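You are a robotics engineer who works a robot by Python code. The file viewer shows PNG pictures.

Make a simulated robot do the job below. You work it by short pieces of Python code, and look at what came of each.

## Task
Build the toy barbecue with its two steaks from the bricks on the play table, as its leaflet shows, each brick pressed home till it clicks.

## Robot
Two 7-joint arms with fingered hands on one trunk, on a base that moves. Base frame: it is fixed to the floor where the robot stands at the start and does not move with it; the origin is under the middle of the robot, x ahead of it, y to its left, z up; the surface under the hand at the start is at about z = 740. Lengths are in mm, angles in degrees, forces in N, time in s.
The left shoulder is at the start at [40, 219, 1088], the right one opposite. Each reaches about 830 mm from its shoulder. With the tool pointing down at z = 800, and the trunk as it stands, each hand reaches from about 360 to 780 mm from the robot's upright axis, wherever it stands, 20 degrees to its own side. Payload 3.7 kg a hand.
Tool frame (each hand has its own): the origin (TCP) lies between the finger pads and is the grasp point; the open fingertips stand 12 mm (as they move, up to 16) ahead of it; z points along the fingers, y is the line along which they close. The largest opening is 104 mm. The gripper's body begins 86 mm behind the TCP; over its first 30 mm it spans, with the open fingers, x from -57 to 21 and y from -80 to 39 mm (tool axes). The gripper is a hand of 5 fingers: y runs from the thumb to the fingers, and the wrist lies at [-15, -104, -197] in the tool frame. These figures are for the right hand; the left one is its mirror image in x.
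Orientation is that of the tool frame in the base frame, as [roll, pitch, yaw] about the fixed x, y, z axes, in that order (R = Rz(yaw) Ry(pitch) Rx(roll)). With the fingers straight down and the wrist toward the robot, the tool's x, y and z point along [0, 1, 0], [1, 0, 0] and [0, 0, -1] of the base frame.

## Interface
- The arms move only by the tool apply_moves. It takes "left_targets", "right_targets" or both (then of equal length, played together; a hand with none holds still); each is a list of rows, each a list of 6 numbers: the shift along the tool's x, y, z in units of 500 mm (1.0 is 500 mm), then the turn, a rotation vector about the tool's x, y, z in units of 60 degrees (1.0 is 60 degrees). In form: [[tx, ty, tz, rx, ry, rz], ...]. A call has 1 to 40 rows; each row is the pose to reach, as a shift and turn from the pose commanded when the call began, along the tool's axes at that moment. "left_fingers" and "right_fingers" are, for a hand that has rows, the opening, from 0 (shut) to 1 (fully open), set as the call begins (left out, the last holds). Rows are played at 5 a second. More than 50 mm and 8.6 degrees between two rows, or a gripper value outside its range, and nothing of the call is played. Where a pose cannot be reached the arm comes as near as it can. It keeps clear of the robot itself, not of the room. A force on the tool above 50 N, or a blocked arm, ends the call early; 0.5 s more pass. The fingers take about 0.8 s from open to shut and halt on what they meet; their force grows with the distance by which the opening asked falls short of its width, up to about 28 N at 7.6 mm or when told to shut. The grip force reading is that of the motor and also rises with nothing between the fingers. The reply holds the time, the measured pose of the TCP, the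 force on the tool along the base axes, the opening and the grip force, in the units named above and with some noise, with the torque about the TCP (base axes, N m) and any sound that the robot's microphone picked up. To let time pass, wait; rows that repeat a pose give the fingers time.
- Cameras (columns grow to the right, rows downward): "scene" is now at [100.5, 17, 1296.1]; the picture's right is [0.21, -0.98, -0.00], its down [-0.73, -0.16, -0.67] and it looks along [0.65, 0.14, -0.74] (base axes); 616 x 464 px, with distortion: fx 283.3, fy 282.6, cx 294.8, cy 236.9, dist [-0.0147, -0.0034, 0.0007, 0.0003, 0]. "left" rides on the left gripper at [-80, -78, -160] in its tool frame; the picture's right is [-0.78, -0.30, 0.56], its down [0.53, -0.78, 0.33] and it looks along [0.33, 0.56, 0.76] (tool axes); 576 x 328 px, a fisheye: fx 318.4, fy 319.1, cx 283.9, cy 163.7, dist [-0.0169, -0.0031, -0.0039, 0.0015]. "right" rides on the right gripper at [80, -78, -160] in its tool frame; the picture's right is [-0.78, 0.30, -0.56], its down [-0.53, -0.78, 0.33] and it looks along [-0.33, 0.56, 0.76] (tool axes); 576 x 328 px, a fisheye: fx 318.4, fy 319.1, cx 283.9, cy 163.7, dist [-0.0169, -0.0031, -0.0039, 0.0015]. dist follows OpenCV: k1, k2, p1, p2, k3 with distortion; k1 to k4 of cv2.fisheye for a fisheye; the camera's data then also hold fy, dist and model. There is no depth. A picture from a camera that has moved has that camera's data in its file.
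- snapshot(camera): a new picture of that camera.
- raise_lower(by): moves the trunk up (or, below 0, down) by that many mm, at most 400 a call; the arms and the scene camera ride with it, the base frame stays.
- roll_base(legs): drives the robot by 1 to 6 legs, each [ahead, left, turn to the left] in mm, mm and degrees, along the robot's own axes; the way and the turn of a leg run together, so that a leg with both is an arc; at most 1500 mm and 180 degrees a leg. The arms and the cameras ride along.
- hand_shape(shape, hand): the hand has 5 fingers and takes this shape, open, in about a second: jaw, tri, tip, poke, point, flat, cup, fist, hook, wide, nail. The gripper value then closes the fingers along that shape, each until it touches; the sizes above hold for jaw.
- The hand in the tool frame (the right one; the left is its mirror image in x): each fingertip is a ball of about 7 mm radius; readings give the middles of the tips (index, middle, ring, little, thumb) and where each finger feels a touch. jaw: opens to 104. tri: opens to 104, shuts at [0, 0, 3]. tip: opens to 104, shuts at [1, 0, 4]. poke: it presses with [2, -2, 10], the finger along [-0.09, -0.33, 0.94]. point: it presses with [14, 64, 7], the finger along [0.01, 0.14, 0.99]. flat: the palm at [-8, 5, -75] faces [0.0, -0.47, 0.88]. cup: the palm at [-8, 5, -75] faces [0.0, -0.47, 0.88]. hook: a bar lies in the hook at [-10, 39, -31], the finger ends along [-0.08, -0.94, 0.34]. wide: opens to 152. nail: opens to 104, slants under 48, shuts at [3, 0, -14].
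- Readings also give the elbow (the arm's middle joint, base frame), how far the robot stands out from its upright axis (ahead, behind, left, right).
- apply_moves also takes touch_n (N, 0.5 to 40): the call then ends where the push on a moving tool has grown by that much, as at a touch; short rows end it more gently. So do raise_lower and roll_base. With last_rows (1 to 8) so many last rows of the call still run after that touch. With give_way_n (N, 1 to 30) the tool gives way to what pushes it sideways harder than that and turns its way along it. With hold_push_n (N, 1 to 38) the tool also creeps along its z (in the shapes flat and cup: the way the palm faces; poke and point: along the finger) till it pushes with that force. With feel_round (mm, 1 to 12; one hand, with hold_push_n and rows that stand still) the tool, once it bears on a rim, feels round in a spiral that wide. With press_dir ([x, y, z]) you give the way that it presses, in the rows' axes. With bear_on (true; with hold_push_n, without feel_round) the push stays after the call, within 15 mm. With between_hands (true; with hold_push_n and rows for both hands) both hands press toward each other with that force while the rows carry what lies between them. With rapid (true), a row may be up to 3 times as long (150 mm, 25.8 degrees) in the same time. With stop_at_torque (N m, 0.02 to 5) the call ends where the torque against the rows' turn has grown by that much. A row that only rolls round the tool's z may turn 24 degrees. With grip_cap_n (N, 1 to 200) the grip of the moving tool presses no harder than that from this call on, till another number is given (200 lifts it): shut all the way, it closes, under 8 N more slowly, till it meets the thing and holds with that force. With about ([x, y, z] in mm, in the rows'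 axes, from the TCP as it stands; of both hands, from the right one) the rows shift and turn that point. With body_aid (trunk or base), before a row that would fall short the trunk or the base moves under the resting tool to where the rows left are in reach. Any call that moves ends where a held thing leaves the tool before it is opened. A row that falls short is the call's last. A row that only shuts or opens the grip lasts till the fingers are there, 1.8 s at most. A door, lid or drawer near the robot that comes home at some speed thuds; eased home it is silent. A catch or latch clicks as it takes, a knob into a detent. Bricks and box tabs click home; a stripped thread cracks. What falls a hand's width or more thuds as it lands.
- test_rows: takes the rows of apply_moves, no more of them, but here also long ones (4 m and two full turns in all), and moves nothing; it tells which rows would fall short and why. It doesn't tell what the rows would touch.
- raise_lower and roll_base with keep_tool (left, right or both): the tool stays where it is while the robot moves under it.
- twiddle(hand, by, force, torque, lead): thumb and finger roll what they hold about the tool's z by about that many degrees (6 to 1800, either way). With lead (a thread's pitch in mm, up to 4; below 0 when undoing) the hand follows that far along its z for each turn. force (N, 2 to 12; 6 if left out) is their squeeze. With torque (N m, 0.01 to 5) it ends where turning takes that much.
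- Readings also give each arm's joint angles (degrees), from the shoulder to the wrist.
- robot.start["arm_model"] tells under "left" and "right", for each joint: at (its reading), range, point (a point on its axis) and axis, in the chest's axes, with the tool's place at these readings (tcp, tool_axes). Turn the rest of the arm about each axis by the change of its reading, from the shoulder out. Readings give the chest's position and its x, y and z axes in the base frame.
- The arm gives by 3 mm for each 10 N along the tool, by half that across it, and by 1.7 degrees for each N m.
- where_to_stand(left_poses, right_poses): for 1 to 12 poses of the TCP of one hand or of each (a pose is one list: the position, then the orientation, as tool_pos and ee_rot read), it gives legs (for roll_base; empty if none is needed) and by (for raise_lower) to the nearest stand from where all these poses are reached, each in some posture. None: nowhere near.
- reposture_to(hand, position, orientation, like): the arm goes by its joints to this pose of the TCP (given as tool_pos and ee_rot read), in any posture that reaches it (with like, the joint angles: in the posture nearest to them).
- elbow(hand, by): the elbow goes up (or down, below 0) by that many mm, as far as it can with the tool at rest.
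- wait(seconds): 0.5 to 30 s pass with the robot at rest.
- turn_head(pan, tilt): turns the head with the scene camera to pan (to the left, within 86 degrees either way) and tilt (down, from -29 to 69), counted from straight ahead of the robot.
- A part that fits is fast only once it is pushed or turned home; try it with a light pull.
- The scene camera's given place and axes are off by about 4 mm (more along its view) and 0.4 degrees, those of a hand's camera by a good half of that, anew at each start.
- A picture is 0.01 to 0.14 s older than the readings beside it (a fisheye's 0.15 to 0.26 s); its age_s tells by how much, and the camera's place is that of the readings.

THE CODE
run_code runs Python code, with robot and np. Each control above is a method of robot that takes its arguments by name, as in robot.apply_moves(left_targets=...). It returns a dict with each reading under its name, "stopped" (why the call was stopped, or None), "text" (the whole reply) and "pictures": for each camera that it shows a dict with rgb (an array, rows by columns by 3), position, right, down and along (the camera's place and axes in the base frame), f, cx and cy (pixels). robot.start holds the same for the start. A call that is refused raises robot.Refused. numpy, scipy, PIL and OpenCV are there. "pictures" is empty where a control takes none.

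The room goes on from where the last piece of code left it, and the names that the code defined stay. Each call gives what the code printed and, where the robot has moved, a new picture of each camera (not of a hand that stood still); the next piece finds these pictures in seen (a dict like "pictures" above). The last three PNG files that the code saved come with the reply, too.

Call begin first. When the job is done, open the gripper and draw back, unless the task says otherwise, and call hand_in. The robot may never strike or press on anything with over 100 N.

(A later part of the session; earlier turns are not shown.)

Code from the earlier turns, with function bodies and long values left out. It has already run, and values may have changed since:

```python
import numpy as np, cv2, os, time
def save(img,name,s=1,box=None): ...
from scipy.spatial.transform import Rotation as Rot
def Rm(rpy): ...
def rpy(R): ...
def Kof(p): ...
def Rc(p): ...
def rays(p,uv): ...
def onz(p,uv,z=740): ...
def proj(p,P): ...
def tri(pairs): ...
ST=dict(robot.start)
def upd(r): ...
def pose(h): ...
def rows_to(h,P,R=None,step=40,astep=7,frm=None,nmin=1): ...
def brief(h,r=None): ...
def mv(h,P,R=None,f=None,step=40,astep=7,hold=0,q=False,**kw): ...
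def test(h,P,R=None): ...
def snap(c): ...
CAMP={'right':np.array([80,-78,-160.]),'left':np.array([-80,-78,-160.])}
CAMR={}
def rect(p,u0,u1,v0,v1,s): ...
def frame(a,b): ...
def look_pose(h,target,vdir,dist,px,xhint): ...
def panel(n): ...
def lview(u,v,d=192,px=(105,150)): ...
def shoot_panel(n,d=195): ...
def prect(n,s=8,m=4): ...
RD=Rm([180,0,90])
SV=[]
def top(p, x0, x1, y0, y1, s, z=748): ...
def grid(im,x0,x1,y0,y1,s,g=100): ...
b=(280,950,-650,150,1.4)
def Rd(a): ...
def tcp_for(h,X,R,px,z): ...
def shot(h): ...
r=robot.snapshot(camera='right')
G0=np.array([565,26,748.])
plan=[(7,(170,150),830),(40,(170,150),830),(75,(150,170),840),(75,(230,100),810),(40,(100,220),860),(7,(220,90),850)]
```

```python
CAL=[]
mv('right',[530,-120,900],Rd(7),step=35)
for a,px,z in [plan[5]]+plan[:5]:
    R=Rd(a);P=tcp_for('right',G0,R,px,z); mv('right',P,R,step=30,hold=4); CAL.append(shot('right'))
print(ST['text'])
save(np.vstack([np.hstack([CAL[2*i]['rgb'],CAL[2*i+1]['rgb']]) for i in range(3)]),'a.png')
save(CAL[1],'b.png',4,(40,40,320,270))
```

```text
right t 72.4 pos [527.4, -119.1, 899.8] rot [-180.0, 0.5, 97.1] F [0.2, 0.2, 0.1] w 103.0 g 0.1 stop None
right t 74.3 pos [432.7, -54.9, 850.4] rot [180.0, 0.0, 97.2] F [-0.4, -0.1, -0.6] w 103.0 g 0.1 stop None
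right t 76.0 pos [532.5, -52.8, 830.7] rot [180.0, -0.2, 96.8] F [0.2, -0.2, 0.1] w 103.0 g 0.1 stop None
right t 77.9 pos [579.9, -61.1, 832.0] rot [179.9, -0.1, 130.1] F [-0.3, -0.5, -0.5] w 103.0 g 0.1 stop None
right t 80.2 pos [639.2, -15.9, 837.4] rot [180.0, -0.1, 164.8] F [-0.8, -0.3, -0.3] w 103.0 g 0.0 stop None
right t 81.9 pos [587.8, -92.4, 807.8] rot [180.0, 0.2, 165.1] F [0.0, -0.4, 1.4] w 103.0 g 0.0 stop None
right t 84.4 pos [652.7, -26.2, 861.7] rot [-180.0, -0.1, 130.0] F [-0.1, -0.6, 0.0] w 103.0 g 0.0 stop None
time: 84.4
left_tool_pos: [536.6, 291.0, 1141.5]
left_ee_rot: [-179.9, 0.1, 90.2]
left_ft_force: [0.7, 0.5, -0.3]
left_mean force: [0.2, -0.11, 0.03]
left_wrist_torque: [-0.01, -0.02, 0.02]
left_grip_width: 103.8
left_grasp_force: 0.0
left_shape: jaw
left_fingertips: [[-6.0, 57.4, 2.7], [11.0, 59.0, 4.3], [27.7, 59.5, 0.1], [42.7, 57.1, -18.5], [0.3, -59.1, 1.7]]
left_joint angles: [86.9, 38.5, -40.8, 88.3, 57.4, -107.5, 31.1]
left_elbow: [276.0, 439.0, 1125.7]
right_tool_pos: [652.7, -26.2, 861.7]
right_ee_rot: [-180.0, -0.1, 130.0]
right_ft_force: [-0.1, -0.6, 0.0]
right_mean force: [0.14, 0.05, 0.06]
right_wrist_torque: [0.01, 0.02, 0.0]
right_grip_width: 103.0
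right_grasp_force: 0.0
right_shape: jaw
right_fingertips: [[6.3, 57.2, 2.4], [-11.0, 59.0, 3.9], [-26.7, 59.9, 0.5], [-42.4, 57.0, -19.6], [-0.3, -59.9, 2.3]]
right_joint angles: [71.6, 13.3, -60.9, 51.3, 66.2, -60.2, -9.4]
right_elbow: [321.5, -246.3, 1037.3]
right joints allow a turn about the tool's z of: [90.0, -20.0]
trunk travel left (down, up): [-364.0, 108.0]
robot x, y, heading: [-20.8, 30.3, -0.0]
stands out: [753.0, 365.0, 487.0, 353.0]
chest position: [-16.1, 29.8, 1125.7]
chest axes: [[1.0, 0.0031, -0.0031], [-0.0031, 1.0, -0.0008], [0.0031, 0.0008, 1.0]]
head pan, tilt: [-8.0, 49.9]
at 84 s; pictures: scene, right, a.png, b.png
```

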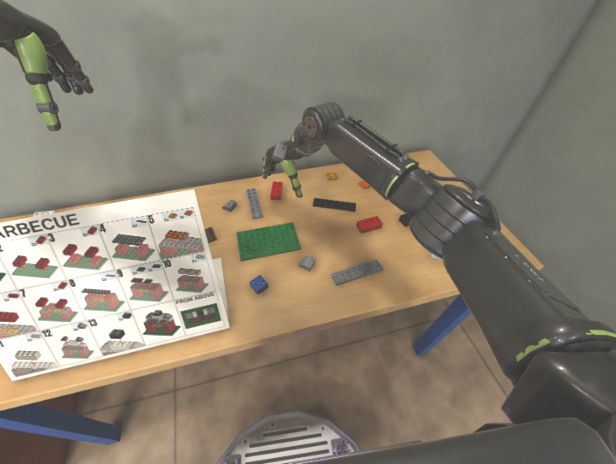

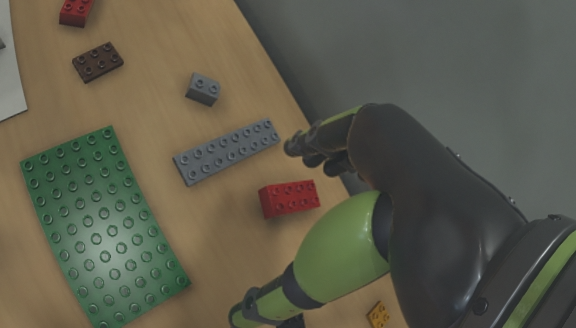

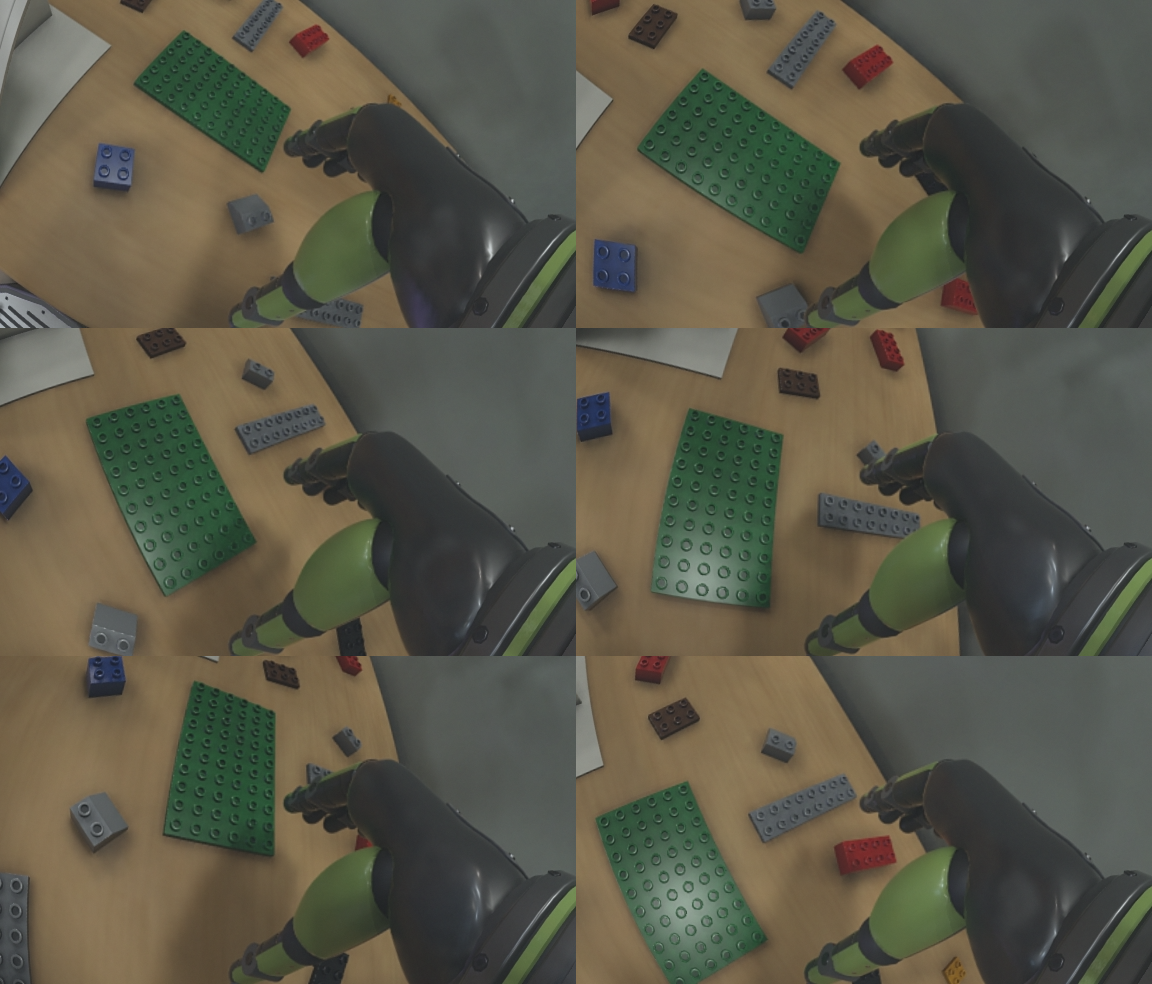

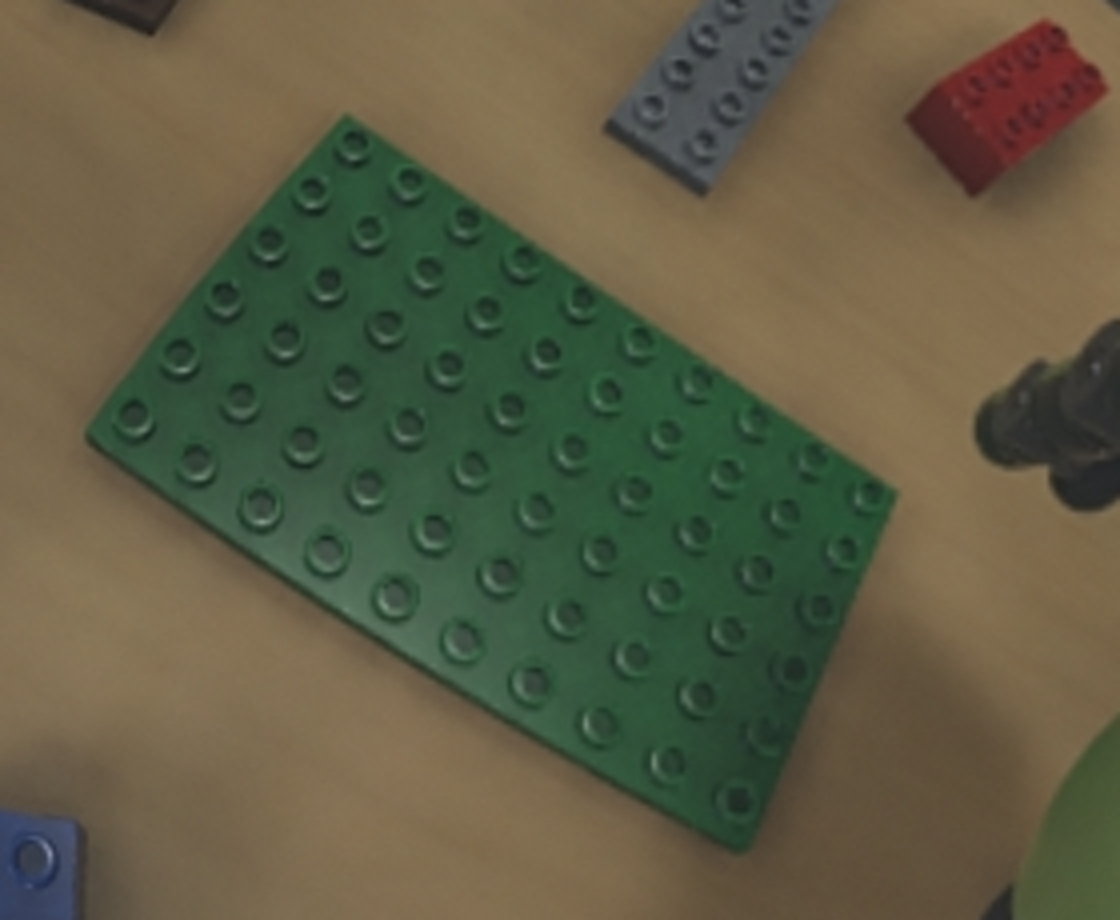

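```python
src=r'''
from scipy.optimize import least_squares
from scipy.ndimage import map_coordinates, gaussian_filter
PITCH=16.0; HB=19.2; HP=6.4; HS=3.6; RS=4.7; GAP=0.1
def model(nx,ny,h,slope=False):
    a=nx*PITCH/2-GAP;b=ny*PITCH/2-GAP
    if not slope:
        prof=[(-a,0),(a,0),(a,h),(-a,h)]
        st=[((i-(nx-1)/2)*PITCH,(j-(ny-1)/2)*PITCH) for i in range(nx) for j in range(ny)]
    else:   # falls toward +x
        prof=[(-a,0),(a,0),(a,3.4),(0,h),(-a,h)]
        st=[(-PITCH/2,-PITCH/2),(-PITCH/2,PITCH/2)]
    n=len(prof); N=[]
    for k in range(n):
        d=np.subtract(prof[(k+1)%n],prof[k]); v=np.array([d[1],0,-d[0]],float); N.append(v/np.linalg.norm(v))
    E=[]
    for k in range(n):
        p,q=prof[k],prof[(k+1)%n]
        E.append((np.array([p[0],-b,p[1]]),np.array([p[0],b,p[1]]),N[k],N[k-1]))
        for s in(-1,1): E.append((np.array([p[0],s*b,p[1]]),np.array([q[0],s*b,q[1]]),N[k],np.array([0,s,0.])))
    return dict(E=E,st=np.array(st),h=h,a=a,b=b,nx=nx,ny=ny)
def Rz(a): return Rm([0,0,a])
def stud_hit(m,X,c):
    hit=np.zeros(len(X),bool); d=c-X
    for zz in np.linspace(m['h'],m['h']+HS,4):
        t=(zz-X[:,2])/d[:,2]; Q=X[:,:2]+d[:,:2]*t[:,None]
        hit|=(t>=-1e-6)&(np.linalg.norm(Q[:,None]-m['st'][None],axis=2).min(1)<RS+0.6)
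    return hit
def box_hit(m,X,c,mar=0.6,studs=True):
    lo_=np.array([-m['a']-mar,-m['b']-mar,0.3]);hi=np.array([m['a']+mar,m['b']+mar,m['h']+mar*.5]); d=c-X
    d=np.where(np.abs(d)<1e-9,1e-9,d); X0=X+d/np.linalg.norm(d,axis=1)[:,None]*1.5
    t1=(lo_-X0)/d;t2=(hi-X0)/d
    tn=np.minimum(t1,t2).max(1);tf=np.maximum(t1,t2).min(1)
    h=(tf>np.maximum(tn,0))&(tn<1)
    return h|stud_hit(m,X0,c) if studs else h
def samples(m,T,p,step=1.5,occ=(),sil_only=False,nobottom=False):
    t,R=T; cw=np.array(p['position'],float); c=R.T@(cw-t); out=[]
    for ei,(A,B,n1,n2) in enumerate(m['E']):
        mid=(A+B)/2; v=(c-mid)/np.linalg.norm(c-mid); f1=n1@v;f2=n2@v
        if max(f1,f2)<0.02: continue
        sil=min(f1,f2)<0.02
        if not sil and (sil_only or min(f1,f2)<0.2): continue
        if nobottom and A[2]==0 and B[2]==0: continue
        L=np.linalg.norm(B-A); k=int((L-2)/step)
        if k<1: continue
        s=(np.arange(k)+.5)/k*(L-2)/L+1/L; X=A+(B-A)*s[:,None]
        ok=~stud_hit(m,X,c); W=X@R.T+t
        for m2,(t2,R2) in occ: ok&=~box_hit(m2,(W-t2)@R2,R2.T@(cw-t2))
        for x,si in zip(X[ok],s[ok]): out.append(np.r_[x,(B-A)/L,1. if sil else .5,ei])
    return np.array(out).reshape(-1,8)
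def feat(p):
    if 'ft' not in p:
        im=np.log(p['rgb'].astype(np.float32)+12); im=gaussian_filter(im,(0.5,0.5,0))
        l=im.mean(2); p['ft']=np.dstack([l,(im[...,0]-im[...,1])*1.3,(im[...,0]+im[...,1]-2*im[...,2])*0.7])
    return p['ft']
def measure(p,m,T,rad,mask=None,**kw):
    S=samples(m,T,p,**kw)
    if len(S)==0: return None
    t,R=T; W=S[:,:3]@R.T+t; uv=proj(p,W); d=proj(p,W+S[:,3:6]@R.T*.5)-uv; d/=np.linalg.norm(d,axis=1)[:,None]+1e-9
    n=np.c_[-d[:,1],d[:,0]]; H,Wd=p['rgb'].shape[:2]
    ok=(uv[:,0]>4)&(uv[:,0]<Wd-5)&(uv[:,1]>4)&(uv[:,1]<H-5)
    if mask is None: mask=p.get('mask')
    if mask is not None: ok&=~mask[np.clip(uv[:,1].round().astype(int),0,H-1),np.clip(uv[:,0].round().astype(int),0,Wd-1)]
    S,uv,n,d=S[ok],uv[ok],n[ok],d[ok]
    if len(S)==0: return None
    o=np.arange(-rad-1,rad+1.01,.25); F=feat(p); pr=0
    for a in(-1.5,0,1.5):
        Q=uv[:,None]+n[:,None]*o[None,:,None]+d[:,None]*a
        pr=pr+np.stack([map_coordinates(F[...,k],[Q[...,1],Q[...,0]],order=1,mode='nearest') for k in range(3)],-1)/3
    g=np.linalg.norm(pr[:,6:]-pr[:,:-6],axis=2); og=o[3:-3]
    g=gaussian_filter(g,(0,1.2))
    pk=np.zeros_like(g,bool); pk[:,1:-1]=(g[:,1:-1]>=g[:,:-2])&(g[:,1:-1]>g[:,2:])
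    sc_=np.where(pk,g*np.exp(-.5*(og/(rad*.8))**2),0); k=sc_.argmax(1); ii=np.arange(len(k)); k=np.clip(k,1,g.shape[1]-2)
    gm=g[ii,k]; den=g[ii,k-1]-2*gm+g[ii,k+1]; off=og[k]+.25*np.clip(.5*(g[ii,k-1]-g[ii,k+1])/np.where(den<-1e-9,den,-1e-9),-1,1)
    ok=(sc_.max(1)>0)&(gm>.04)
    w=S[:,6]*np.minimum(gm/.2,1)
    return dict(X=S[ok,:3],q=(uv+n*off[:,None])[ok],n=n[ok],w=w[ok],e=S[ok,7])
def resid(p,T,M): return ((proj(p,M['X']@T[1].T+T[0])-M['q'])*M['n']).sum(1)*M['w']
def fit(ps,m,T,free='xyw',rads=(8,5,3,2,1.5),ax=None,**kw):
    # free: x y z shifts, u v w turns, along the axes ax (base by default)
    idx=['xyzuvw'.index(c) for c in free]; A=np.eye(3) if ax is None else ax
    def app(T,x):
        v=np.zeros(6);v[idx]=x
        return T[0]+A@v[:3],Rot.from_rotvec(A@v[3:],degrees=True).as_matrix()@T[1]
    for rad in rads:
        Ms=[(p,measure(p,m,T,rad,**kw)) for p in ps]; Ms=[(p,M) for p,M in Ms if M is not None and len(M['X'])]
        f=lambda x:np.concatenate([resid(p,app(T,x),M) for p,M in Ms]+[x*.02])
        s=least_squares(f,np.zeros(len(idx)),loss='cauchy',f_scale=max(.3,rad/5),x_scale=1.,diff_step=None); T=app(T,s.x)
    return T,dict(n=len(s.fun),med=round(float(np.median(np.abs(s.fun))),2),Ms=Ms)
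def yaw(R): return float(np.degrees(np.arctan2(R[1,0],R[0,0])))
def overlay(p,items,s=4,box=None,mar=25,pts=None,gain=1.3,studs=True):
    if box is None:
        uv=np.vstack([proj(p,np.array([e[0] for e in m['E']])@T[1].T+T[0]) for m,T in items[:1]])
        c=(uv.min(0)+uv.max(0))/2; r=(uv.max(0)-uv.min(0)).max()/2+mar
        box=(int(c[0]-r),int(c[1]-r),int(c[0]-r)+int(2*r),int(c[1]-r)+int(2*r))
    if s>20: s=s/(box[2]-box[0])
    Mx=np.array([[s,0,-box[0]*s],[0,s,-box[1]*s]],float)
    im=cv2.warpAffine(p['rgb'],Mx,(int(round((box[2]-box[0])*s)),int(round((box[3]-box[1])*s))),flags=cv2.INTER_CUBIC)
    im=np.clip(255*(im/255.*gain)**.85,0,255).astype(np.uint8)
    cols=[(0,255,255),(255,255,0),(255,0,255),(255,255,255)]
    for k,(m,T) in enumerate(items):
        S=samples(m,T,p,step=2.)
        P=S[:,:3]
        if studs: P=np.vstack([P,np.c_[m['st'],np.full(len(m['st']),m['h']+HS)]])
        for q in (proj(p,P@T[1].T+T[0])-box[:2])*s: cv2.circle(im,(int(q[0]*8),int(q[1]*8)),9,cols[k%4],-1,cv2.LINE_AA,3)
    if pts is not None:
        for q in (proj(p,pts)-box[:2])*s: cv2.drawMarker(im,(int(q[0]),int(q[1])),(255,128,0),0,10,1)
    return im
def tile(ims,nc=3):
    H=max(i.shape[0] for i in ims);W=max(i.shape[1] for i in ims); nc=min(nc,len(ims)); nr=-(-len(ims)//nc)
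    o=np.zeros((H*nr,W*nc,3),np.uint8)
    for k,i in enumerate(ims): o[k//nc*H:k//nc*H+i.shape[0],k%nc*W:k%nc*W+i.shape[1]]=i
    return o
'''
exec(src)
for p in CAL: print(p['tR'].T@(p['position']-p['tp']), Rot.from_matrix((p['tR'].T@Rc(p))@CAMR['right'].T).as_rotvec(degrees=True))
MG=model(10,6,HP)
ims=[];GT=[]
for p in CAL:
    T,inf=fit([p],MG,(np.array([565,26,742.]),Rz(7-90)),'xyzw',rads=(10,7,5,3,2,1.5),sil_only=True); GT.append(T)
    print(T[0],round(yaw(T[1]),2),inf['n'],inf['med']); ims.append(overlay(p,[(MG,T)],s=450,mar=8))
save(tile(ims),'a.png')
```

```text
[  79.84  -78.31 -161.5 ] [-0.19  0.03  0.05]
[  78.64  -77.1  -160.63] [-0.18  0.09  0.02]
[  80.73  -77.09 -159.29] [ 0.02  0.03 -0.06]
[  82.27  -77.72 -160.16] [-0.04 -0.09 -0.03]
[  80.03  -78.25 -161.28] [-0.07  0.05  0.04]
[  80.55  -78.85 -160.56] [-0.09  0.03 -0.04]
[565.83  24.37 741.59] -83.3 299 0.1
[564.95  23.7  740.68] -83.43 342 0.14
[563.16  22.92 740.98] -83.51 342 0.19
[562.01  22.07 740.64] -83.6 342 0.14
[563.22  22.2  739.65] -83.58 316 0.18
[562.22  22.67 741.92] -83.38 312 0.12
at 84 s; pictures: a.png
```

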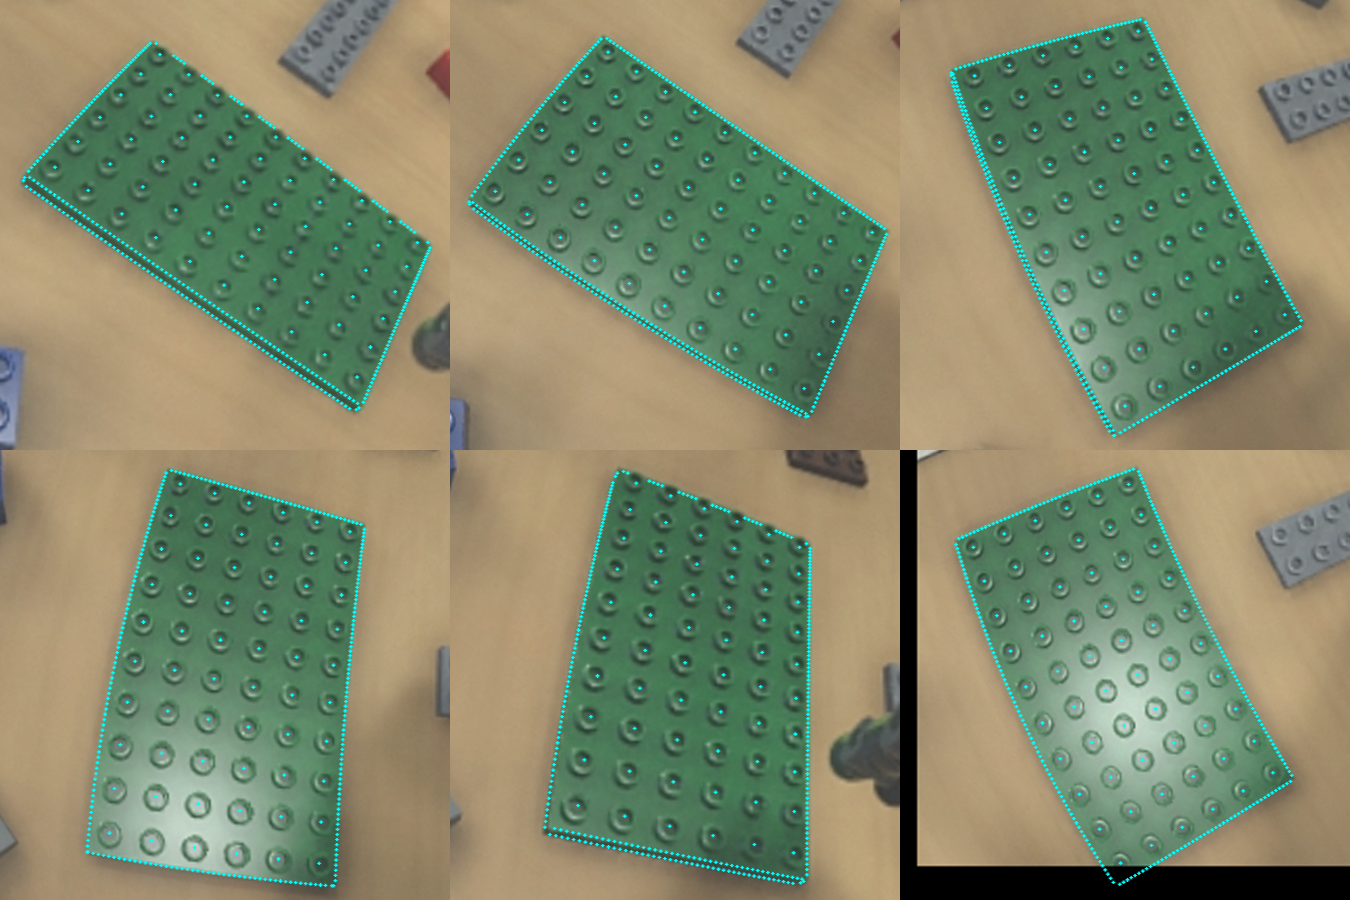

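```python
A=[];B=[]
for i in range(8):
    r=upd(robot.wait(seconds=0.5)); p=snap('right'); A.append(r['right_tool_pos']+r['right_ee_rot']); B.append(np.r_[p['position'],p['along']*100])
print(np.array(A));print(np.array(B))
def corr(p,x):
    q=dict(p); R=Rc(p); Rn=R@Rot.from_rotvec(x[3:6],degrees=True).as_matrix()
    q['position']=np.array(p['position'])+R@x[:3]; q['right'],q['down'],q['along']=Rn.T
    return q
Ms=[measure(p,MG,T,1.5,sil_only=True) for p,T in zip(CAL,GT)]
def f(x):
    T=(x[6:9],Rz(x[9])); out=[]
    for p,M in zip(CAL,Ms):
        M2=dict(M); X=M['X'].copy(); X[:,:2]*=x[10]; X[:,:2]+=np.sign(X[:,:2])*x[11]*(np.abs(M['X'][:,:2])>[MG['a']-.01,MG['b']-.01]); X[:,2]*=x[12]; M2['X']=X
        out.append(resid(corr(p,x[:6]),T,M2))
    return np.concatenate(out+[x[:3]/2.5*3,x[3:6]/.25*3])
s=least_squares(f,np.r_[np.zeros(6),564,23,741,-83.4,1,0,1],loss='cauchy',f_scale=.5)
print(np.round(s.x,4).tolist(),np.median(np.abs(s.fun)))
```

```text
[[ 652.7  -26.   861.9 -180.    -0.1  130. ]
 [ 652.6  -25.9  861.8 -180.    -0.1  130. ]
 [ 652.6  -25.9  861.8 -180.    -0.1  130. ]
 [ 652.6  -26.   861.8 -180.    -0.1  130. ]
 [ 652.6  -26.   861.8 -180.    -0.1  130. ]
 [ 652.6  -26.   861.8 -180.    -0.1  130. ]
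 [ 652.6  -26.   861.8 -180.    -0.1  130. ]
 [ 652.6  -26.   861.8 -180.    -0.1  130. ]]
[[ 540.8   -15.3  1022.5    63.91   10.26  -76.23]
 [ 540.7   -15.2  1022.5    63.91   10.27  -76.23]
 [ 540.7   -15.2  1022.5    63.9    10.27  -76.23]
 [ 540.7   -15.2  1022.5    63.9    10.26  -76.24]
 [ 540.7   -15.3  1022.5    63.9    10.26  -76.24]
 [ 540.7   -15.3  1022.5    63.9    10.26  -76.23]
 [ 540.7   -15.2  1022.5    63.9    10.26  -76.23]
 [ 540.7   -15.2  1022.5    63.9    10.26  -76.23]]
[0.0771, 0.0008, 2.4911, -0.2477, 0.318, -0.2048, 564.9782, 20.7265, 742.4396, -83.4333, 0.9987, -0.3407, 0.7601] 0.19202744867828553
at 88 s; pictures: scene
```

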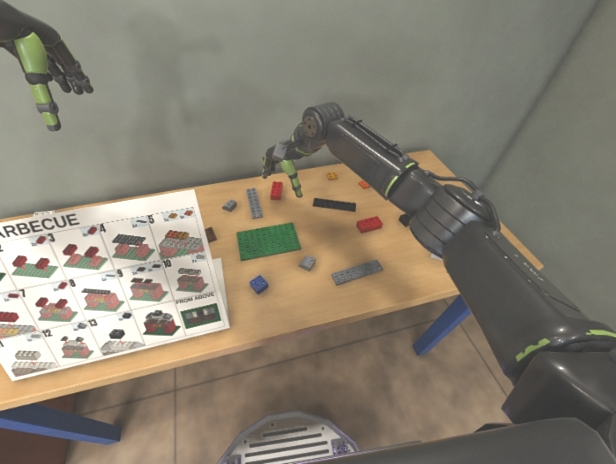

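```python
def feat(p):
    if 'ft2' not in p:
        im=p['rgb'].astype(np.float32)/70; im=gaussian_filter(im,(0.5,0.5,0))
        l=im.mean(2); p['ft2']=np.dstack([l,(im[...,0]-im[...,1])*1.0,(im[...,0]+im[...,1]-2*im[...,2])*0.5])
    return p['ft2']
# mask of the open hand in the right picture
def polymask(polys):
    m=np.zeros((328,576),np.uint8)
    for q in polys: cv2.fillPoly(m,[np.array(q,np.int32)],1)
    return m>0
OPENMASK=polymask([[(279,140),(310,117),(365,98),(400,100),(576,200),(576,328),(385,328),(385,285),(320,316),(270,328),(224,328),(226,305),(290,260),(298,225),(350,188),(325,180),(279,158)]])
xr=s.x[:6].copy()
M24=model(4,2,HB);M28=model(8,2,HP);M23=model(3,2,HP);M22=model(2,2,HB);M22p=model(2,2,HP);MS=model(2,2,HB,True)
objs={'G':(MG,[565,20.7,742.4,-83.4]),'grey1':(M28,[717,54,742.4,-175]),'R5':(M24,[757,-17,742.4,-13]),'Br3':(M23,[603,182,742.4,15]),'blue':(M22,[431,57,742.4,30])}
views=[dict(p,mask=OPENMASK) for p in CAL]
OT={}
for k,(m,v) in objs.items():
    T,inf=fit([corr(p,xr) for p in views],m,(np.array(v[:3]),Rz(v[3])),'xyw',sil_only=True); OT[k]=T; print(k,T[0],yaw(T[1]),inf['n'],inf['med'])
names=list(objs)
for it in range(3):
    MM={k:[measure(corr(p,xr),objs[k][0],OT[k],2.,sil_only=True) for p in views] for k in names}
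    def f(x):
        out=[]; cp=[corr(p,x[:6]) for p in views]
        for i,k in enumerate(names):
            m=objs[k][0]; v=x[12+3*i:15+3*i]; T=(np.r_[v[:2],x[6]],Rz(v[2]))
            for p,M in zip(cp,MM[k]):
                if M is None or len(M['X'])==0: continue
                X=M['X'].copy(); X[:,:2]*=x[7]; X[:,:2]+=np.sign(X[:,:2])*x[8]*(np.abs(M['X'][:,:2])>[m['a']-.01,m['b']-.01])
                X[:,2]*=(x[9] if k=='G' else x[10] if m['h']<10 else x[11])/m['h']
                out.append(resid(p,T,dict(M,X=X)))
        return np.concatenate(out+[x[:3]/2.5*2,x[3:6]/.25*2])
    x0=np.r_[xr,742.4,1,0,HP,HP,HB,np.concatenate([[OT[k][0][0],OT[k][0][1],yaw(OT[k][1])] for k in names])]
    s2=least_squares(f,x0,loss='cauchy',f_scale=.4); xr=s2.x[:6]
    for i,k in enumerate(names): v=s2.x[12+3*i:15+3*i]; OT[k]=(np.r_[v[:2],s2.x[6]],Rz(v[2]))
    print(np.round(s2.x,3).tolist(),np.median(np.abs(s2.fun)))
save(tile([overlay(corr(views[i],xr),[(objs[k][0],OT[k])],s=330,mar=8) for i in (1,5,4) for k in ('grey1','R5','Br3','blue')],4),'a.png')
```

```text
G [565.05  20.31 742.4 ] -83.54910268404797 1852 0.49
grey1 [717.    52.99 742.4 ] -172.45048583348517 936 0.22
R5 [756.51 -18.65 742.4 ] -10.755361175937745 386 0.32
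Br3 [604.26 178.76 742.4 ] 19.05447401685831 456 0.38
blue [429.3  51.  742.4] 32.40755230743863 374 0.41
[-0.142, 0.196, 2.857, -0.285, 0.284, -0.23, 740.736, 1.001, -0.2, 5.952, 6.007, 18.481, 565.018, 20.589, -83.414, 717.362, 53.106, -172.489, 757.381, -18.623, -11.144, 604.398, 179.419, 19.147, 429.266, 51.218, 32.531] 0.19410545807465573
[-0.133, 0.166, 2.761, -0.289, 0.286, -0.229, 740.786, 1.0, -0.192, 6.003, 6.004, 18.477, 564.978, 20.6, -83.414, 717.334, 53.108, -172.49, 757.375, -18.622, -11.145, 604.378, 179.435, 19.13, 429.227, 51.237, 32.533] 0.1953027415082419
[-0.133, 0.166, 2.76, -0.289, 0.286, -0.229, 740.786, 1.0, -0.191, 6.006, 6.005, 18.477, 564.977, 20.601, -83.414, 717.333, 53.108, -172.49, 757.375, -18.622, -11.145, 604.378, 179.436, 19.129, 429.225, 51.238, 32.533] 0.19519482190935566
at 88 s; pictures: a.png
```

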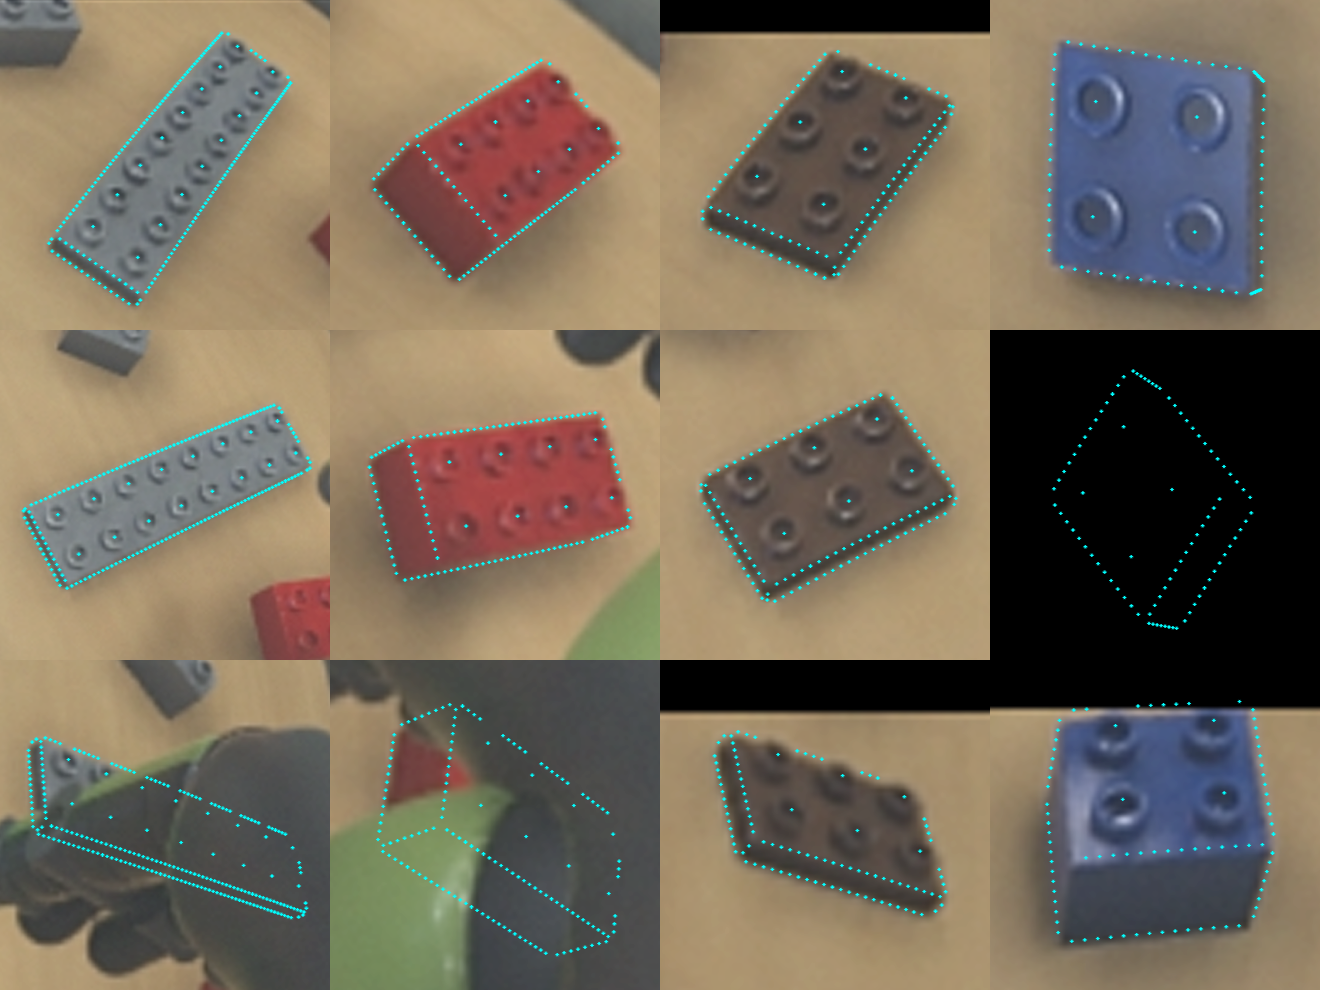

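```python
HS=4.4
XC={'right':xr.copy(),'left':np.zeros(6),'scene':np.zeros(6)}
CAMR['right']=Rot.from_matrix([p['tR'].T@Rc(p) for p in CAL]+[CAMR['right']]).mean().as_matrix()
TP={}
def tool_from(h,p):
    R=Rc(p)@CAMR[h].T; return np.array(p['position'])-R@CAMP[h],R
def shot(h):
    p=robot.snapshot(camera=h)['pictures'][h]; q=corr(p,XC[h]); q['hand']=h; q['raw']={k:v for k,v in p.items() if k!='rgb'}
    if h!='scene': q['tp'],q['tR']=tool_from(h,p); TP[h]=(q['tp'],q['tR'])
    return q
p=shot('right'); cmd=(p['tp'].copy(),p['tR'].copy())
log=[]
for P,a in [([600,-100,850],20),([600,-100,850],20),([601,-100,850],20),([602,-100,850],20),([602,-99,850],20),([602,-99,845],20),([560,-200,850],7),([560,-200,830],7),([560,-200,810],7),([580,-200,810],7),([560,-200,810],7)]:
    rows=rows_to('right',P,Rd(a),30,6,frm=cmd); rows+=[rows[-1]]*2
    t0=time.time(); r=upd(robot.apply_moves(right_targets=rows)); cmd=(np.array(P,float),Rd(a))
    tp=tool_from('right',r['pictures']['right']) if 'right' in r['pictures'] else None
    p=shot('right')
    print(P,'read',np.array(r['right_tool_pos'])-P,'cam',tp[0]-P if tp else None,'snap',p['tp']-P,Rot.from_matrix(p['tR']@cmd[1].T).as_rotvec(degrees=True),'chest',r['chest position'],round(time.time()-t0,1))
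```

```text
[600, -100, 850] read [-0.7 -0.4  1.7] cam None snap [-0.17 -1.25  0.08] [ 0.07 -0.3   0.02] chest [-16.7, 28.8, 1127.5] 1.7
[600, -100, 850] read [-0.1 -1.2 -0.8] cam None snap [-1.85 -0.92 -0.22] [-0.03 -0.31  0.14] chest [-16.8, 28.7, 1127.5] 1.7
[601, -100, 850] read [-1.1 -0.1 -0.2] cam None snap [-1.29  0.04 -0.21] [-0.09 -0.29  0.16] chest [-16.8, 28.7, 1127.5] 1.4
[602, -100, 850] read [-0.7 -0.9  1.4] cam None snap [ 0.06  0.61 -1.03] [-0.01 -0.32  0.14] chest [-16.8, 28.7, 1127.5] 1.2
[602, -99, 850] read [-0.6 -1.4  1.3] cam None snap [ 0.15  0.07 -1.23] [-0.01 -0.32  0.12] chest [-16.8, 28.7, 1127.5] 1.2
[602, -99, 845] read [ 0.7 -0.7  0.7] cam None snap [ 0.26 -0.29  1.27] [-0.05 -0.35  0.02] chest [-16.8, 28.6, 1127.5] 1.1
[560, -200, 850] read [-0.8  0.2  0.7] cam None snap [ 0.22  0.01 -0.65] [-0.06 -0.12  0.18] chest [-16.9, 28.4, 1127.5] 1.6
[560, -200, 830] read [-2.5 -0.4  0.4] cam None snap [-1.32  0.64  1.3 ] [-0.05 -0.22  0.25] chest [-16.1, 28.1, 1125.6] 1.7
[560, -200, 810] read [-1.  -0.9  1.9] cam None snap [-0.95  0.04  2.15] [-0.04 -0.2   0.36] chest [-16.0, 28.1, 1125.6] 1.3
[580, -200, 810] read [-3.2 -1.1  1.5] cam None snap [-1.92  0.78  2.58] [-0.1  -0.17  0.36] chest [-16.3, 28.1, 1125.6] 1.5
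[560, -200, 810] read [-0.2  0.3  0.2] cam None snap [-0.52 -0.02  0.87] [-0.1  -0.03 -0.22] chest [-15.8, 28.3, 1125.6] 1.4
at 99 s; pictures: scene, right
```

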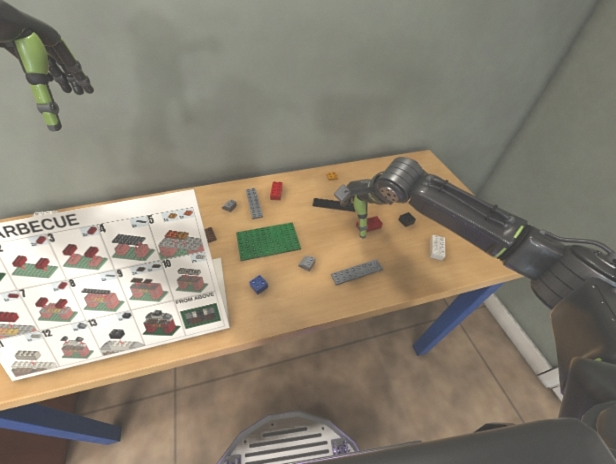

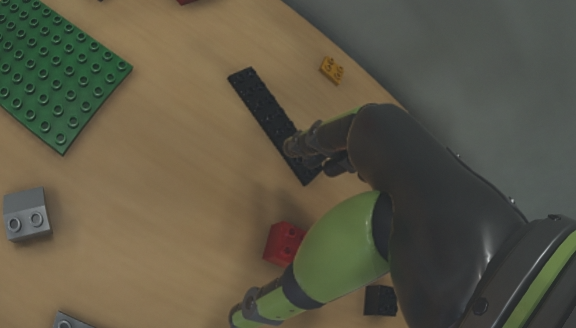

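```python
GT=(np.array([564.98,20.6,740.6]),Rz(-83.41))
GT,inf=fit([corr(p,xr) for p in views],MG,GT,'xyzw',rads=(2,1.5),sil_only=True); print(GT[0],yaw(GT[1]))
for P,a in [([535,-55,830],7),([535,-55,830],7),([535,-55,830],7),([535,-54,830],7),([535,-53,830],7),([536,-53,830],7),([536,-53,828],7),([536,-53,826],7)]:
    rows=rows_to('right',P,Rd(a),30,6,frm=cmd); rows+=[rows[-1]]*2
    r=upd(robot.apply_moves(right_targets=rows)); cmd=(np.array(P,float),Rd(a))
    p=shot('right'); p['mask']=OPENMASK
    T,inf=fit([p],MG,GT,'xyzw',rads=(4,2,1.5),sil_only=True)
    print(P,'read',np.array(r['right_tool_pos'])-P,'snap',p['tp']-P,'plate',T[0],round(yaw(T[1]),2),r['right_joint angles'])
```

```text
[565.17  20.71 740.  ] -83.47610952783867
[535, -55, 830] read [-1.1 -0.7  0.7] snap [ 0.78 -0.36  0.82] plate [565.29  20.59 739.88] -83.37 [58.1, 28.6, -64.7, 97.4, 33.5, -78.5, 53.4]
[535, -55, 830] read [-1.1 -0.6  0.5] snap [ 0.75 -0.19  0.67] plate [565.34  21.52 739.94] -83.36 [58.1, 28.6, -64.7, 97.4, 33.5, -78.4, 53.3]
[535, -55, 830] read [-1.1 -0.7  0.6] snap [ 0.86 -0.32  0.79] plate [565.46  21.55 740.08] -83.36 [58.1, 28.6, -64.7, 97.4, 33.5, -78.4, 53.3]
[535, -54, 830] read [-0.3 -1.1  1.3] snap [ 0.75 -0.79  0.16] plate [565.22  20.71 738.7 ] -83.25 [58.1, 28.5, -64.7, 97.4, 33.4, -78.5, 53.4]
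[535, -53, 830] read [-1.1 -1.3  1. ] snap [ 0.65 -0.72 -0.47] plate [565.43  21.74 738.73] -83.25 [58.1, 28.3, -64.7, 97.3, 33.4, -78.6, 53.5]
[536, -53, 830] read [-0.5 -0.4 -0.5] snap [-0.77 -1.36  0.11] plate [564.54  20.73 739.61] -83.38 [58.1, 28.3, -64.7, 97.1, 33.4, -78.5, 53.3]
[536, -53, 828] read [-0.2  0.1 -0.2] snap [-0.54 -0.11  1.09] plate [564.5   21.61 739.65] -83.38 [58.1, 28.0, -64.8, 96.8, 33.3, -78.3, 53.3]
[536, -53, 826] read [-1.  -0.6  2.1] snap [-0.28 -0.47  0.36] plate [564.1   20.39 738.15] -83.38 [57.9, 28.1, -64.8, 96.8, 33.1, -78.2, 53.3]
at 107 s; pictures: scene, right
```

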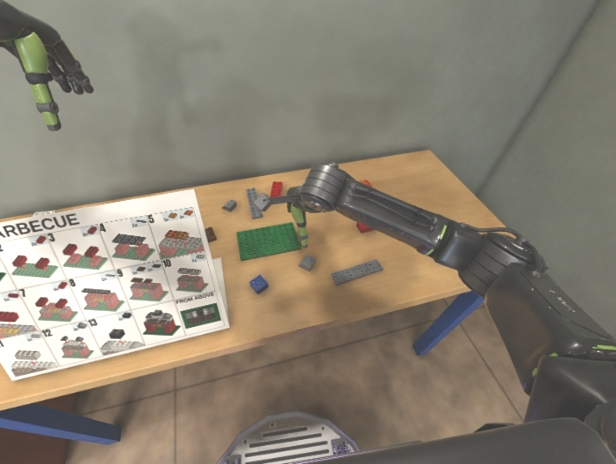

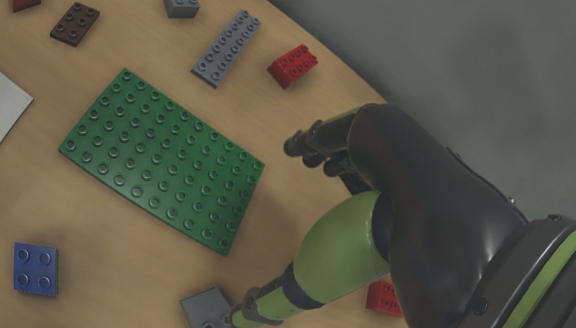

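```python
CMD={'right':cmd}
p=shot('left'); CMD['left']=(p['tp'].copy(),p['tR'].copy())
def sync(h):
    p=shot(h); a,Ra=pose(h)
    CMD[h]=((p['tp']+a)/2,Rot.from_matrix([p['tR'],Ra]).mean().as_matrix()); return p
def go(h,P=None,R=None,f=None,step=30,astep=6,hold=1,q=False,nmin=1,**kw):
    c=CMD[h]
    if P is None: P=c[0]
    if R is None: R=c[1]
    rows=rows_to(h,P,R,step,astep,frm=c,nmin=nmin); rows+=[rows[-1]]*hold
    assert len(rows)<=40,len(rows)
    a={h+'_targets':rows}
    if f is not None: a[h+'_fingers']=float(f)
    r=upd(robot.apply_moves(**a,**kw)); CMD[h]=(np.array(P,float),R)
    e=np.linalg.norm(np.array(r[h+'_tool_pos'])-P)
    if r['stopped'] or e>5 or 'hold_push_n' in kw: sync(h)
    if not q or r['stopped'] or e>5:
        brief(h,r); ex=extra(r)
        if ex: print('   ',ex)
    return r
KNOWN=('time','_tool_pos','_ee_rot','_ft_force','_mean force','_wrist_torque','_grip_width','_grasp_force','_shape','_fingertips','_joint angles','_elbow',' joints allow','trunk travel','robot x','stands out','chest ','head pan')
def extra(r): return ' | '.join(l for l in r['text'].split('\n') if not any(k in l.split(':')[0] for k in KNOWN))
go('right',[520,-130,850],Rd(7))
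ims=[]
for sh in('tri','tip','nail','wide'):
    upd(robot.hand_shape(shape=sh,hand='right'))
    for f in ((1,.62,.45,.3,0) if sh!='wide' else (1,.84,.7)):
        r=go('right',f=f,q=True); print(sh,f,r['right_grip_width'],r['right_fingertips'])
        if f in(.3,.84): ims.append(shot('right')['rgb'])
save(tile(ims,2),'a.png')
```

```text
right t 107.9 pos [518.3, -131.0, 851.6] rot [180.0, 0.1, 96.9] F [-0.3, -0.1, 0.0] w 103.0 g 0.1 stop None
tri 1 103.0 [[8.8, 53.3, 4.0], [-9.1, 58.6, 4.3], [-25.0, -6.6, -55.9], [-36.6, -9.5, -61.0], [-0.3, -59.9, 2.3]]
tri 0.62 64.9 [[9.0, 38.9, 3.7], [-9.2, 39.9, 4.2], [-25.0, -6.6, -55.9], [-36.9, -7.6, -62.3], [-0.9, -39.7, 2.6]]
tri 0.45 44.3 [[7.9, 30.2, 4.7], [-9.1, 30.0, 3.2], [-25.0, -6.6, -55.9], [-36.7, -8.3, -62.0], [-0.1, -29.6, 2.5]]
tri 0.3 28.8 [[7.9, 19.0, 3.1], [-9.3, 18.8, 3.0], [-24.6, -7.4, -56.5], [-36.8, -8.8, -62.9], [0.7, -17.4, 2.5]]
tri 0 0.1 [[5.1, 3.9, 3.6], [-10.5, 3.4, 2.9], [-24.9, -7.3, -58.4], [-35.5, -7.8, -65.5], [-1.9, -2.1, 2.2]]
tip 1 97.5 [[-0.1, 58.8, 2.2], [-9.1, -3.8, -46.2], [-24.8, -7.6, -54.7], [-36.4, -8.1, -61.4], [1.2, -59.7, 1.0]]
tip 0.62 62.6 [[-0.3, 39.5, 3.8], [-9.1, -3.8, -46.2], [-24.8, -7.6, -54.7], [-37.5, -8.0, -61.4], [0.3, -39.2, 3.4]]
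tip 0.45 46.7 [[-0.3, 30.8, 4.1], [-9.1, -3.8, -46.2], [-24.8, -7.6, -54.7], [-35.6, -7.3, -62.2], [0.2, -32.2, 3.2]]
tip 0.3 30.1 [[0.2, 22.0, 3.7], [-9.1, -3.8, -46.2], [-24.8, -7.6, -54.7], [-35.6, -7.3, -62.2], [-0.2, -22.6, 2.7]]
tip 0 0.1 [[2.3, 1.9, 4.0], [-8.6, -3.6, -50.5], [-25.1, -7.3, -58.6], [-36.7, -8.2, -64.9], [-1.7, -5.1, 2.3]]
nail 1 97.7 [[-0.8, 57.4, 2.8], [-8.8, -4.3, -47.4], [-24.8, -7.0, -55.5], [-36.7, -7.7, -62.3], [0.3, -59.9, 0.7]]
nail 0.62 64.5 [[-0.9, 39.9, -1.7], [-8.8, -4.3, -47.4], [-24.8, -7.0, -55.5], [-36.7, -7.7, -62.3], [-1.6, -40.0, -3.4]]
nail 0.45 46.3 [[1.4, 30.3, -14.2], [-9.7, -3.6, -47.2], [-24.8, -7.0, -55.5], [-36.8, -7.7, -60.5], [1.5, -31.4, -13.5]]
nail 0.3 31.7 [[1.6, 22.7, -13.6], [-9.6, -4.4, -46.6], [-24.8, -7.0, -55.5], [-37.1, -7.9, -61.7], [2.2, -23.5, -15.1]]
nail 0 0.0 [[3.4, 4.0, -13.4], [-8.5, -3.6, -49.9], [-24.6, -7.2, -57.2], [-35.9, -8.1, -63.0], [2.9, -6.5, -15.2]]
wide 1 151.6 [[6.1, 82.9, -14.2], [-10.9, 82.5, -13.1], [-27.4, 83.0, -17.3], [-45.7, 77.0, -37.3], [0.0, -83.6, -14.5]]
wide 0.84 128.5 [[6.1, 70.2, -3.5], [-11.2, 71.3, -2.6], [-27.8, 72.0, -6.3], [-43.3, 67.4, -28.0], [0.4, -69.4, -4.7]]
wide 0.7 107.8 [[6.0, 60.4, 3.0], [-11.0, 59.8, 2.8], [-26.9, 61.1, -0.4], [-43.2, 59.4, -19.4], [-0.6, -59.0, 1.1]]
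at 134 s; pictures: scene, right, a.png
```

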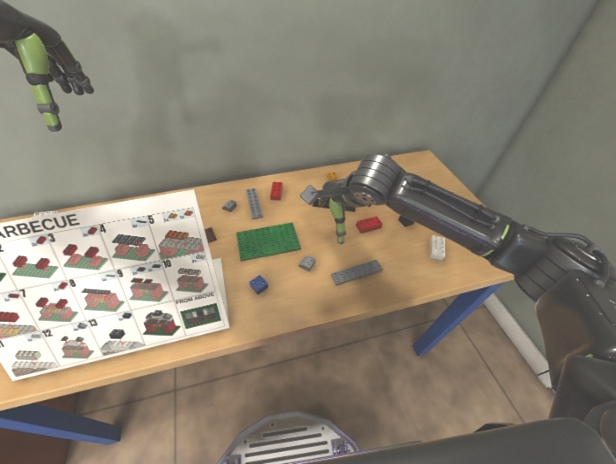

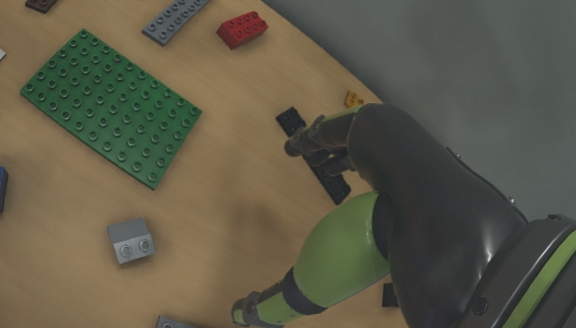

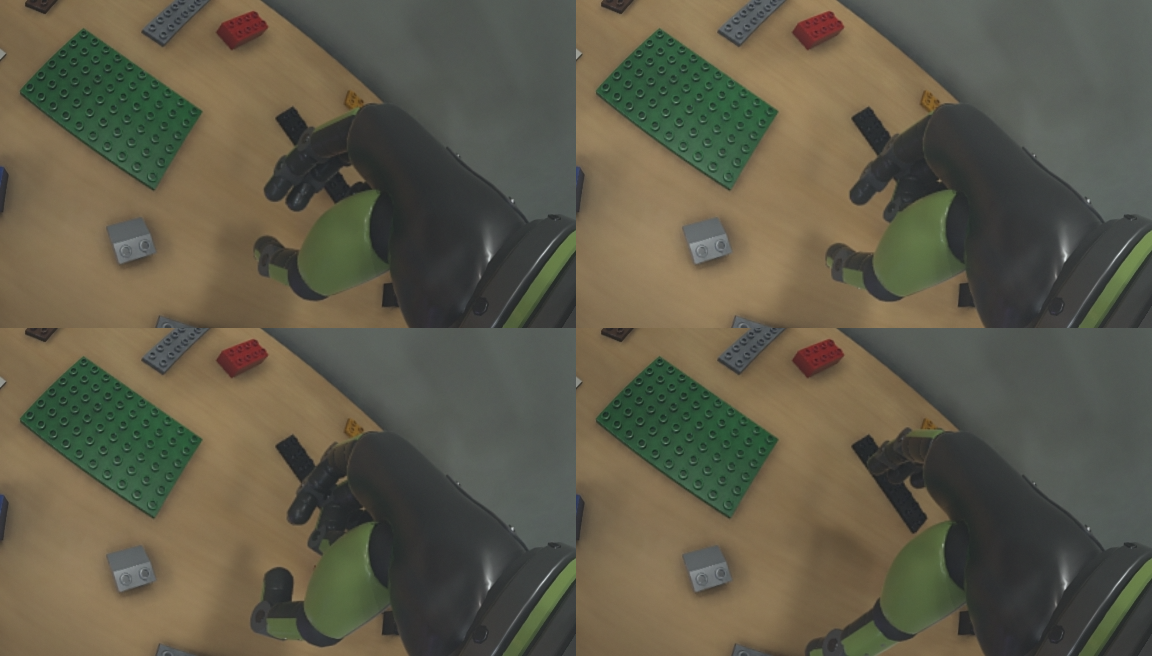

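```python
upd(robot.hand_shape(shape='tri',hand='right'))
go('right',[520,-135,762],Rd(7),f=.45)
r=go('right',[520,-135,745],step=1.,touch_n=3)
print(r['text']); print(TP['right'][0],CMD['right'][0])
r=upd(robot.wait(seconds=.6)); print(r['right_ft_force'],r['right_tool_pos'])
go('right',[520,-135,800])
```

```text
right t 136.4 pos [516.6, -137.4, 761.1] rot [180.0, 0.1, 96.9] F [-0.1, 0.3, 0.4] w 44.9 g 0.0 stop None
right t 139.7 pos [520.3, -137.2, 753.2] rot [180.0, 0.1, 96.9] F [0.7, 0.2, 1.4] w 46.9 g 0.0 stop stopped in row 14 (right hand): the force on the tool changed by as much as was asked; the commanded pose now lies on the row's line, as far along as the tool got
    stopped in row 14 (right hand): the force on the tool changed by as much as was asked; the commanded pose now lies on the row's line, as far along as the tool got
time: 139.7
left_tool_pos: [537.7, 289.7, 1142.4]
left_ee_rot: [-179.9, 0.0, 90.2]
left_ft_force: [-0.5, 0.2, -0.5]
left_wrist_torque: [-0.03, 0.02, 0.01]
left_grip_width: 103.8
left_grasp_force: 0.0
left_shape: jaw
left_fingertips: [[-6.0, 57.4, 2.7], [11.0, 59.0, 4.3], [27.7, 59.5, 0.1], [42.7, 57.1, -18.5], [0.3, -59.1, 1.7]]
left_joint angles: [86.8, 38.5, -40.9, 88.1, 57.4, -107.3, 31.0]
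left_elbow: [275.6, 438.2, 1129.1]
right_tool_pos: [520.3, -137.2, 753.2]
right_ee_rot: [180.0, 0.1, 96.9]
right_ft_force: [0.7, 0.2, 1.4]
right_wrist_torque: [0.02, -0.03, 0.01]
right_grip_width: 46.9
right_grasp_force: 0.0
right_shape: tri
right_fingertips: [[7.7, 30.5, 4.1], [-7.1, 30.7, 4.0], [-24.8, -7.4, -55.3], [-36.2, -7.8, -62.2], [-0.1, -30.9, 3.3]]
right_joint angles: [48.3, 40.1, -65.4, 97.5, 31.0, -63.7, 50.8]
right_elbow: [218.5, -379.1, 963.6]
right joints allow a turn about the tool's z of: [150.0, -130.0]
trunk travel left (down, up): [-364.0, 107.0]
robot x, y, heading: [-20.8, 30.3, -0.0]
stands out: [634.0, 365.0, 486.0, 486.0]
chest position: [-16.1, 30.0, 1125.9]
chest axes: [[1.0, 0.0031, -0.0023], [-0.0031, 1.0, -0.0002], [0.0023, 0.0002, 1.0]]
head pan, tilt: [-8.0, 49.9]
stopped in row 14 (right hand): the force on the tool changed by as much as was asked; the commanded pose now lies on the row's line, as far along as the tool got
[ 520.14 -136.67  751.14] [ 520.22 -136.93  752.17]
[0.9, -0.4, -0.1] [520.2, -137.1, 753.2]
right t 141.2 pos [518.1, -133.0, 800.1] rot [180.0, 0.1, 96.9] F [-0.2, 1.0, -0.5] w 47.1 g 0.1 stop None
at 141 s; pictures: scene, right
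```

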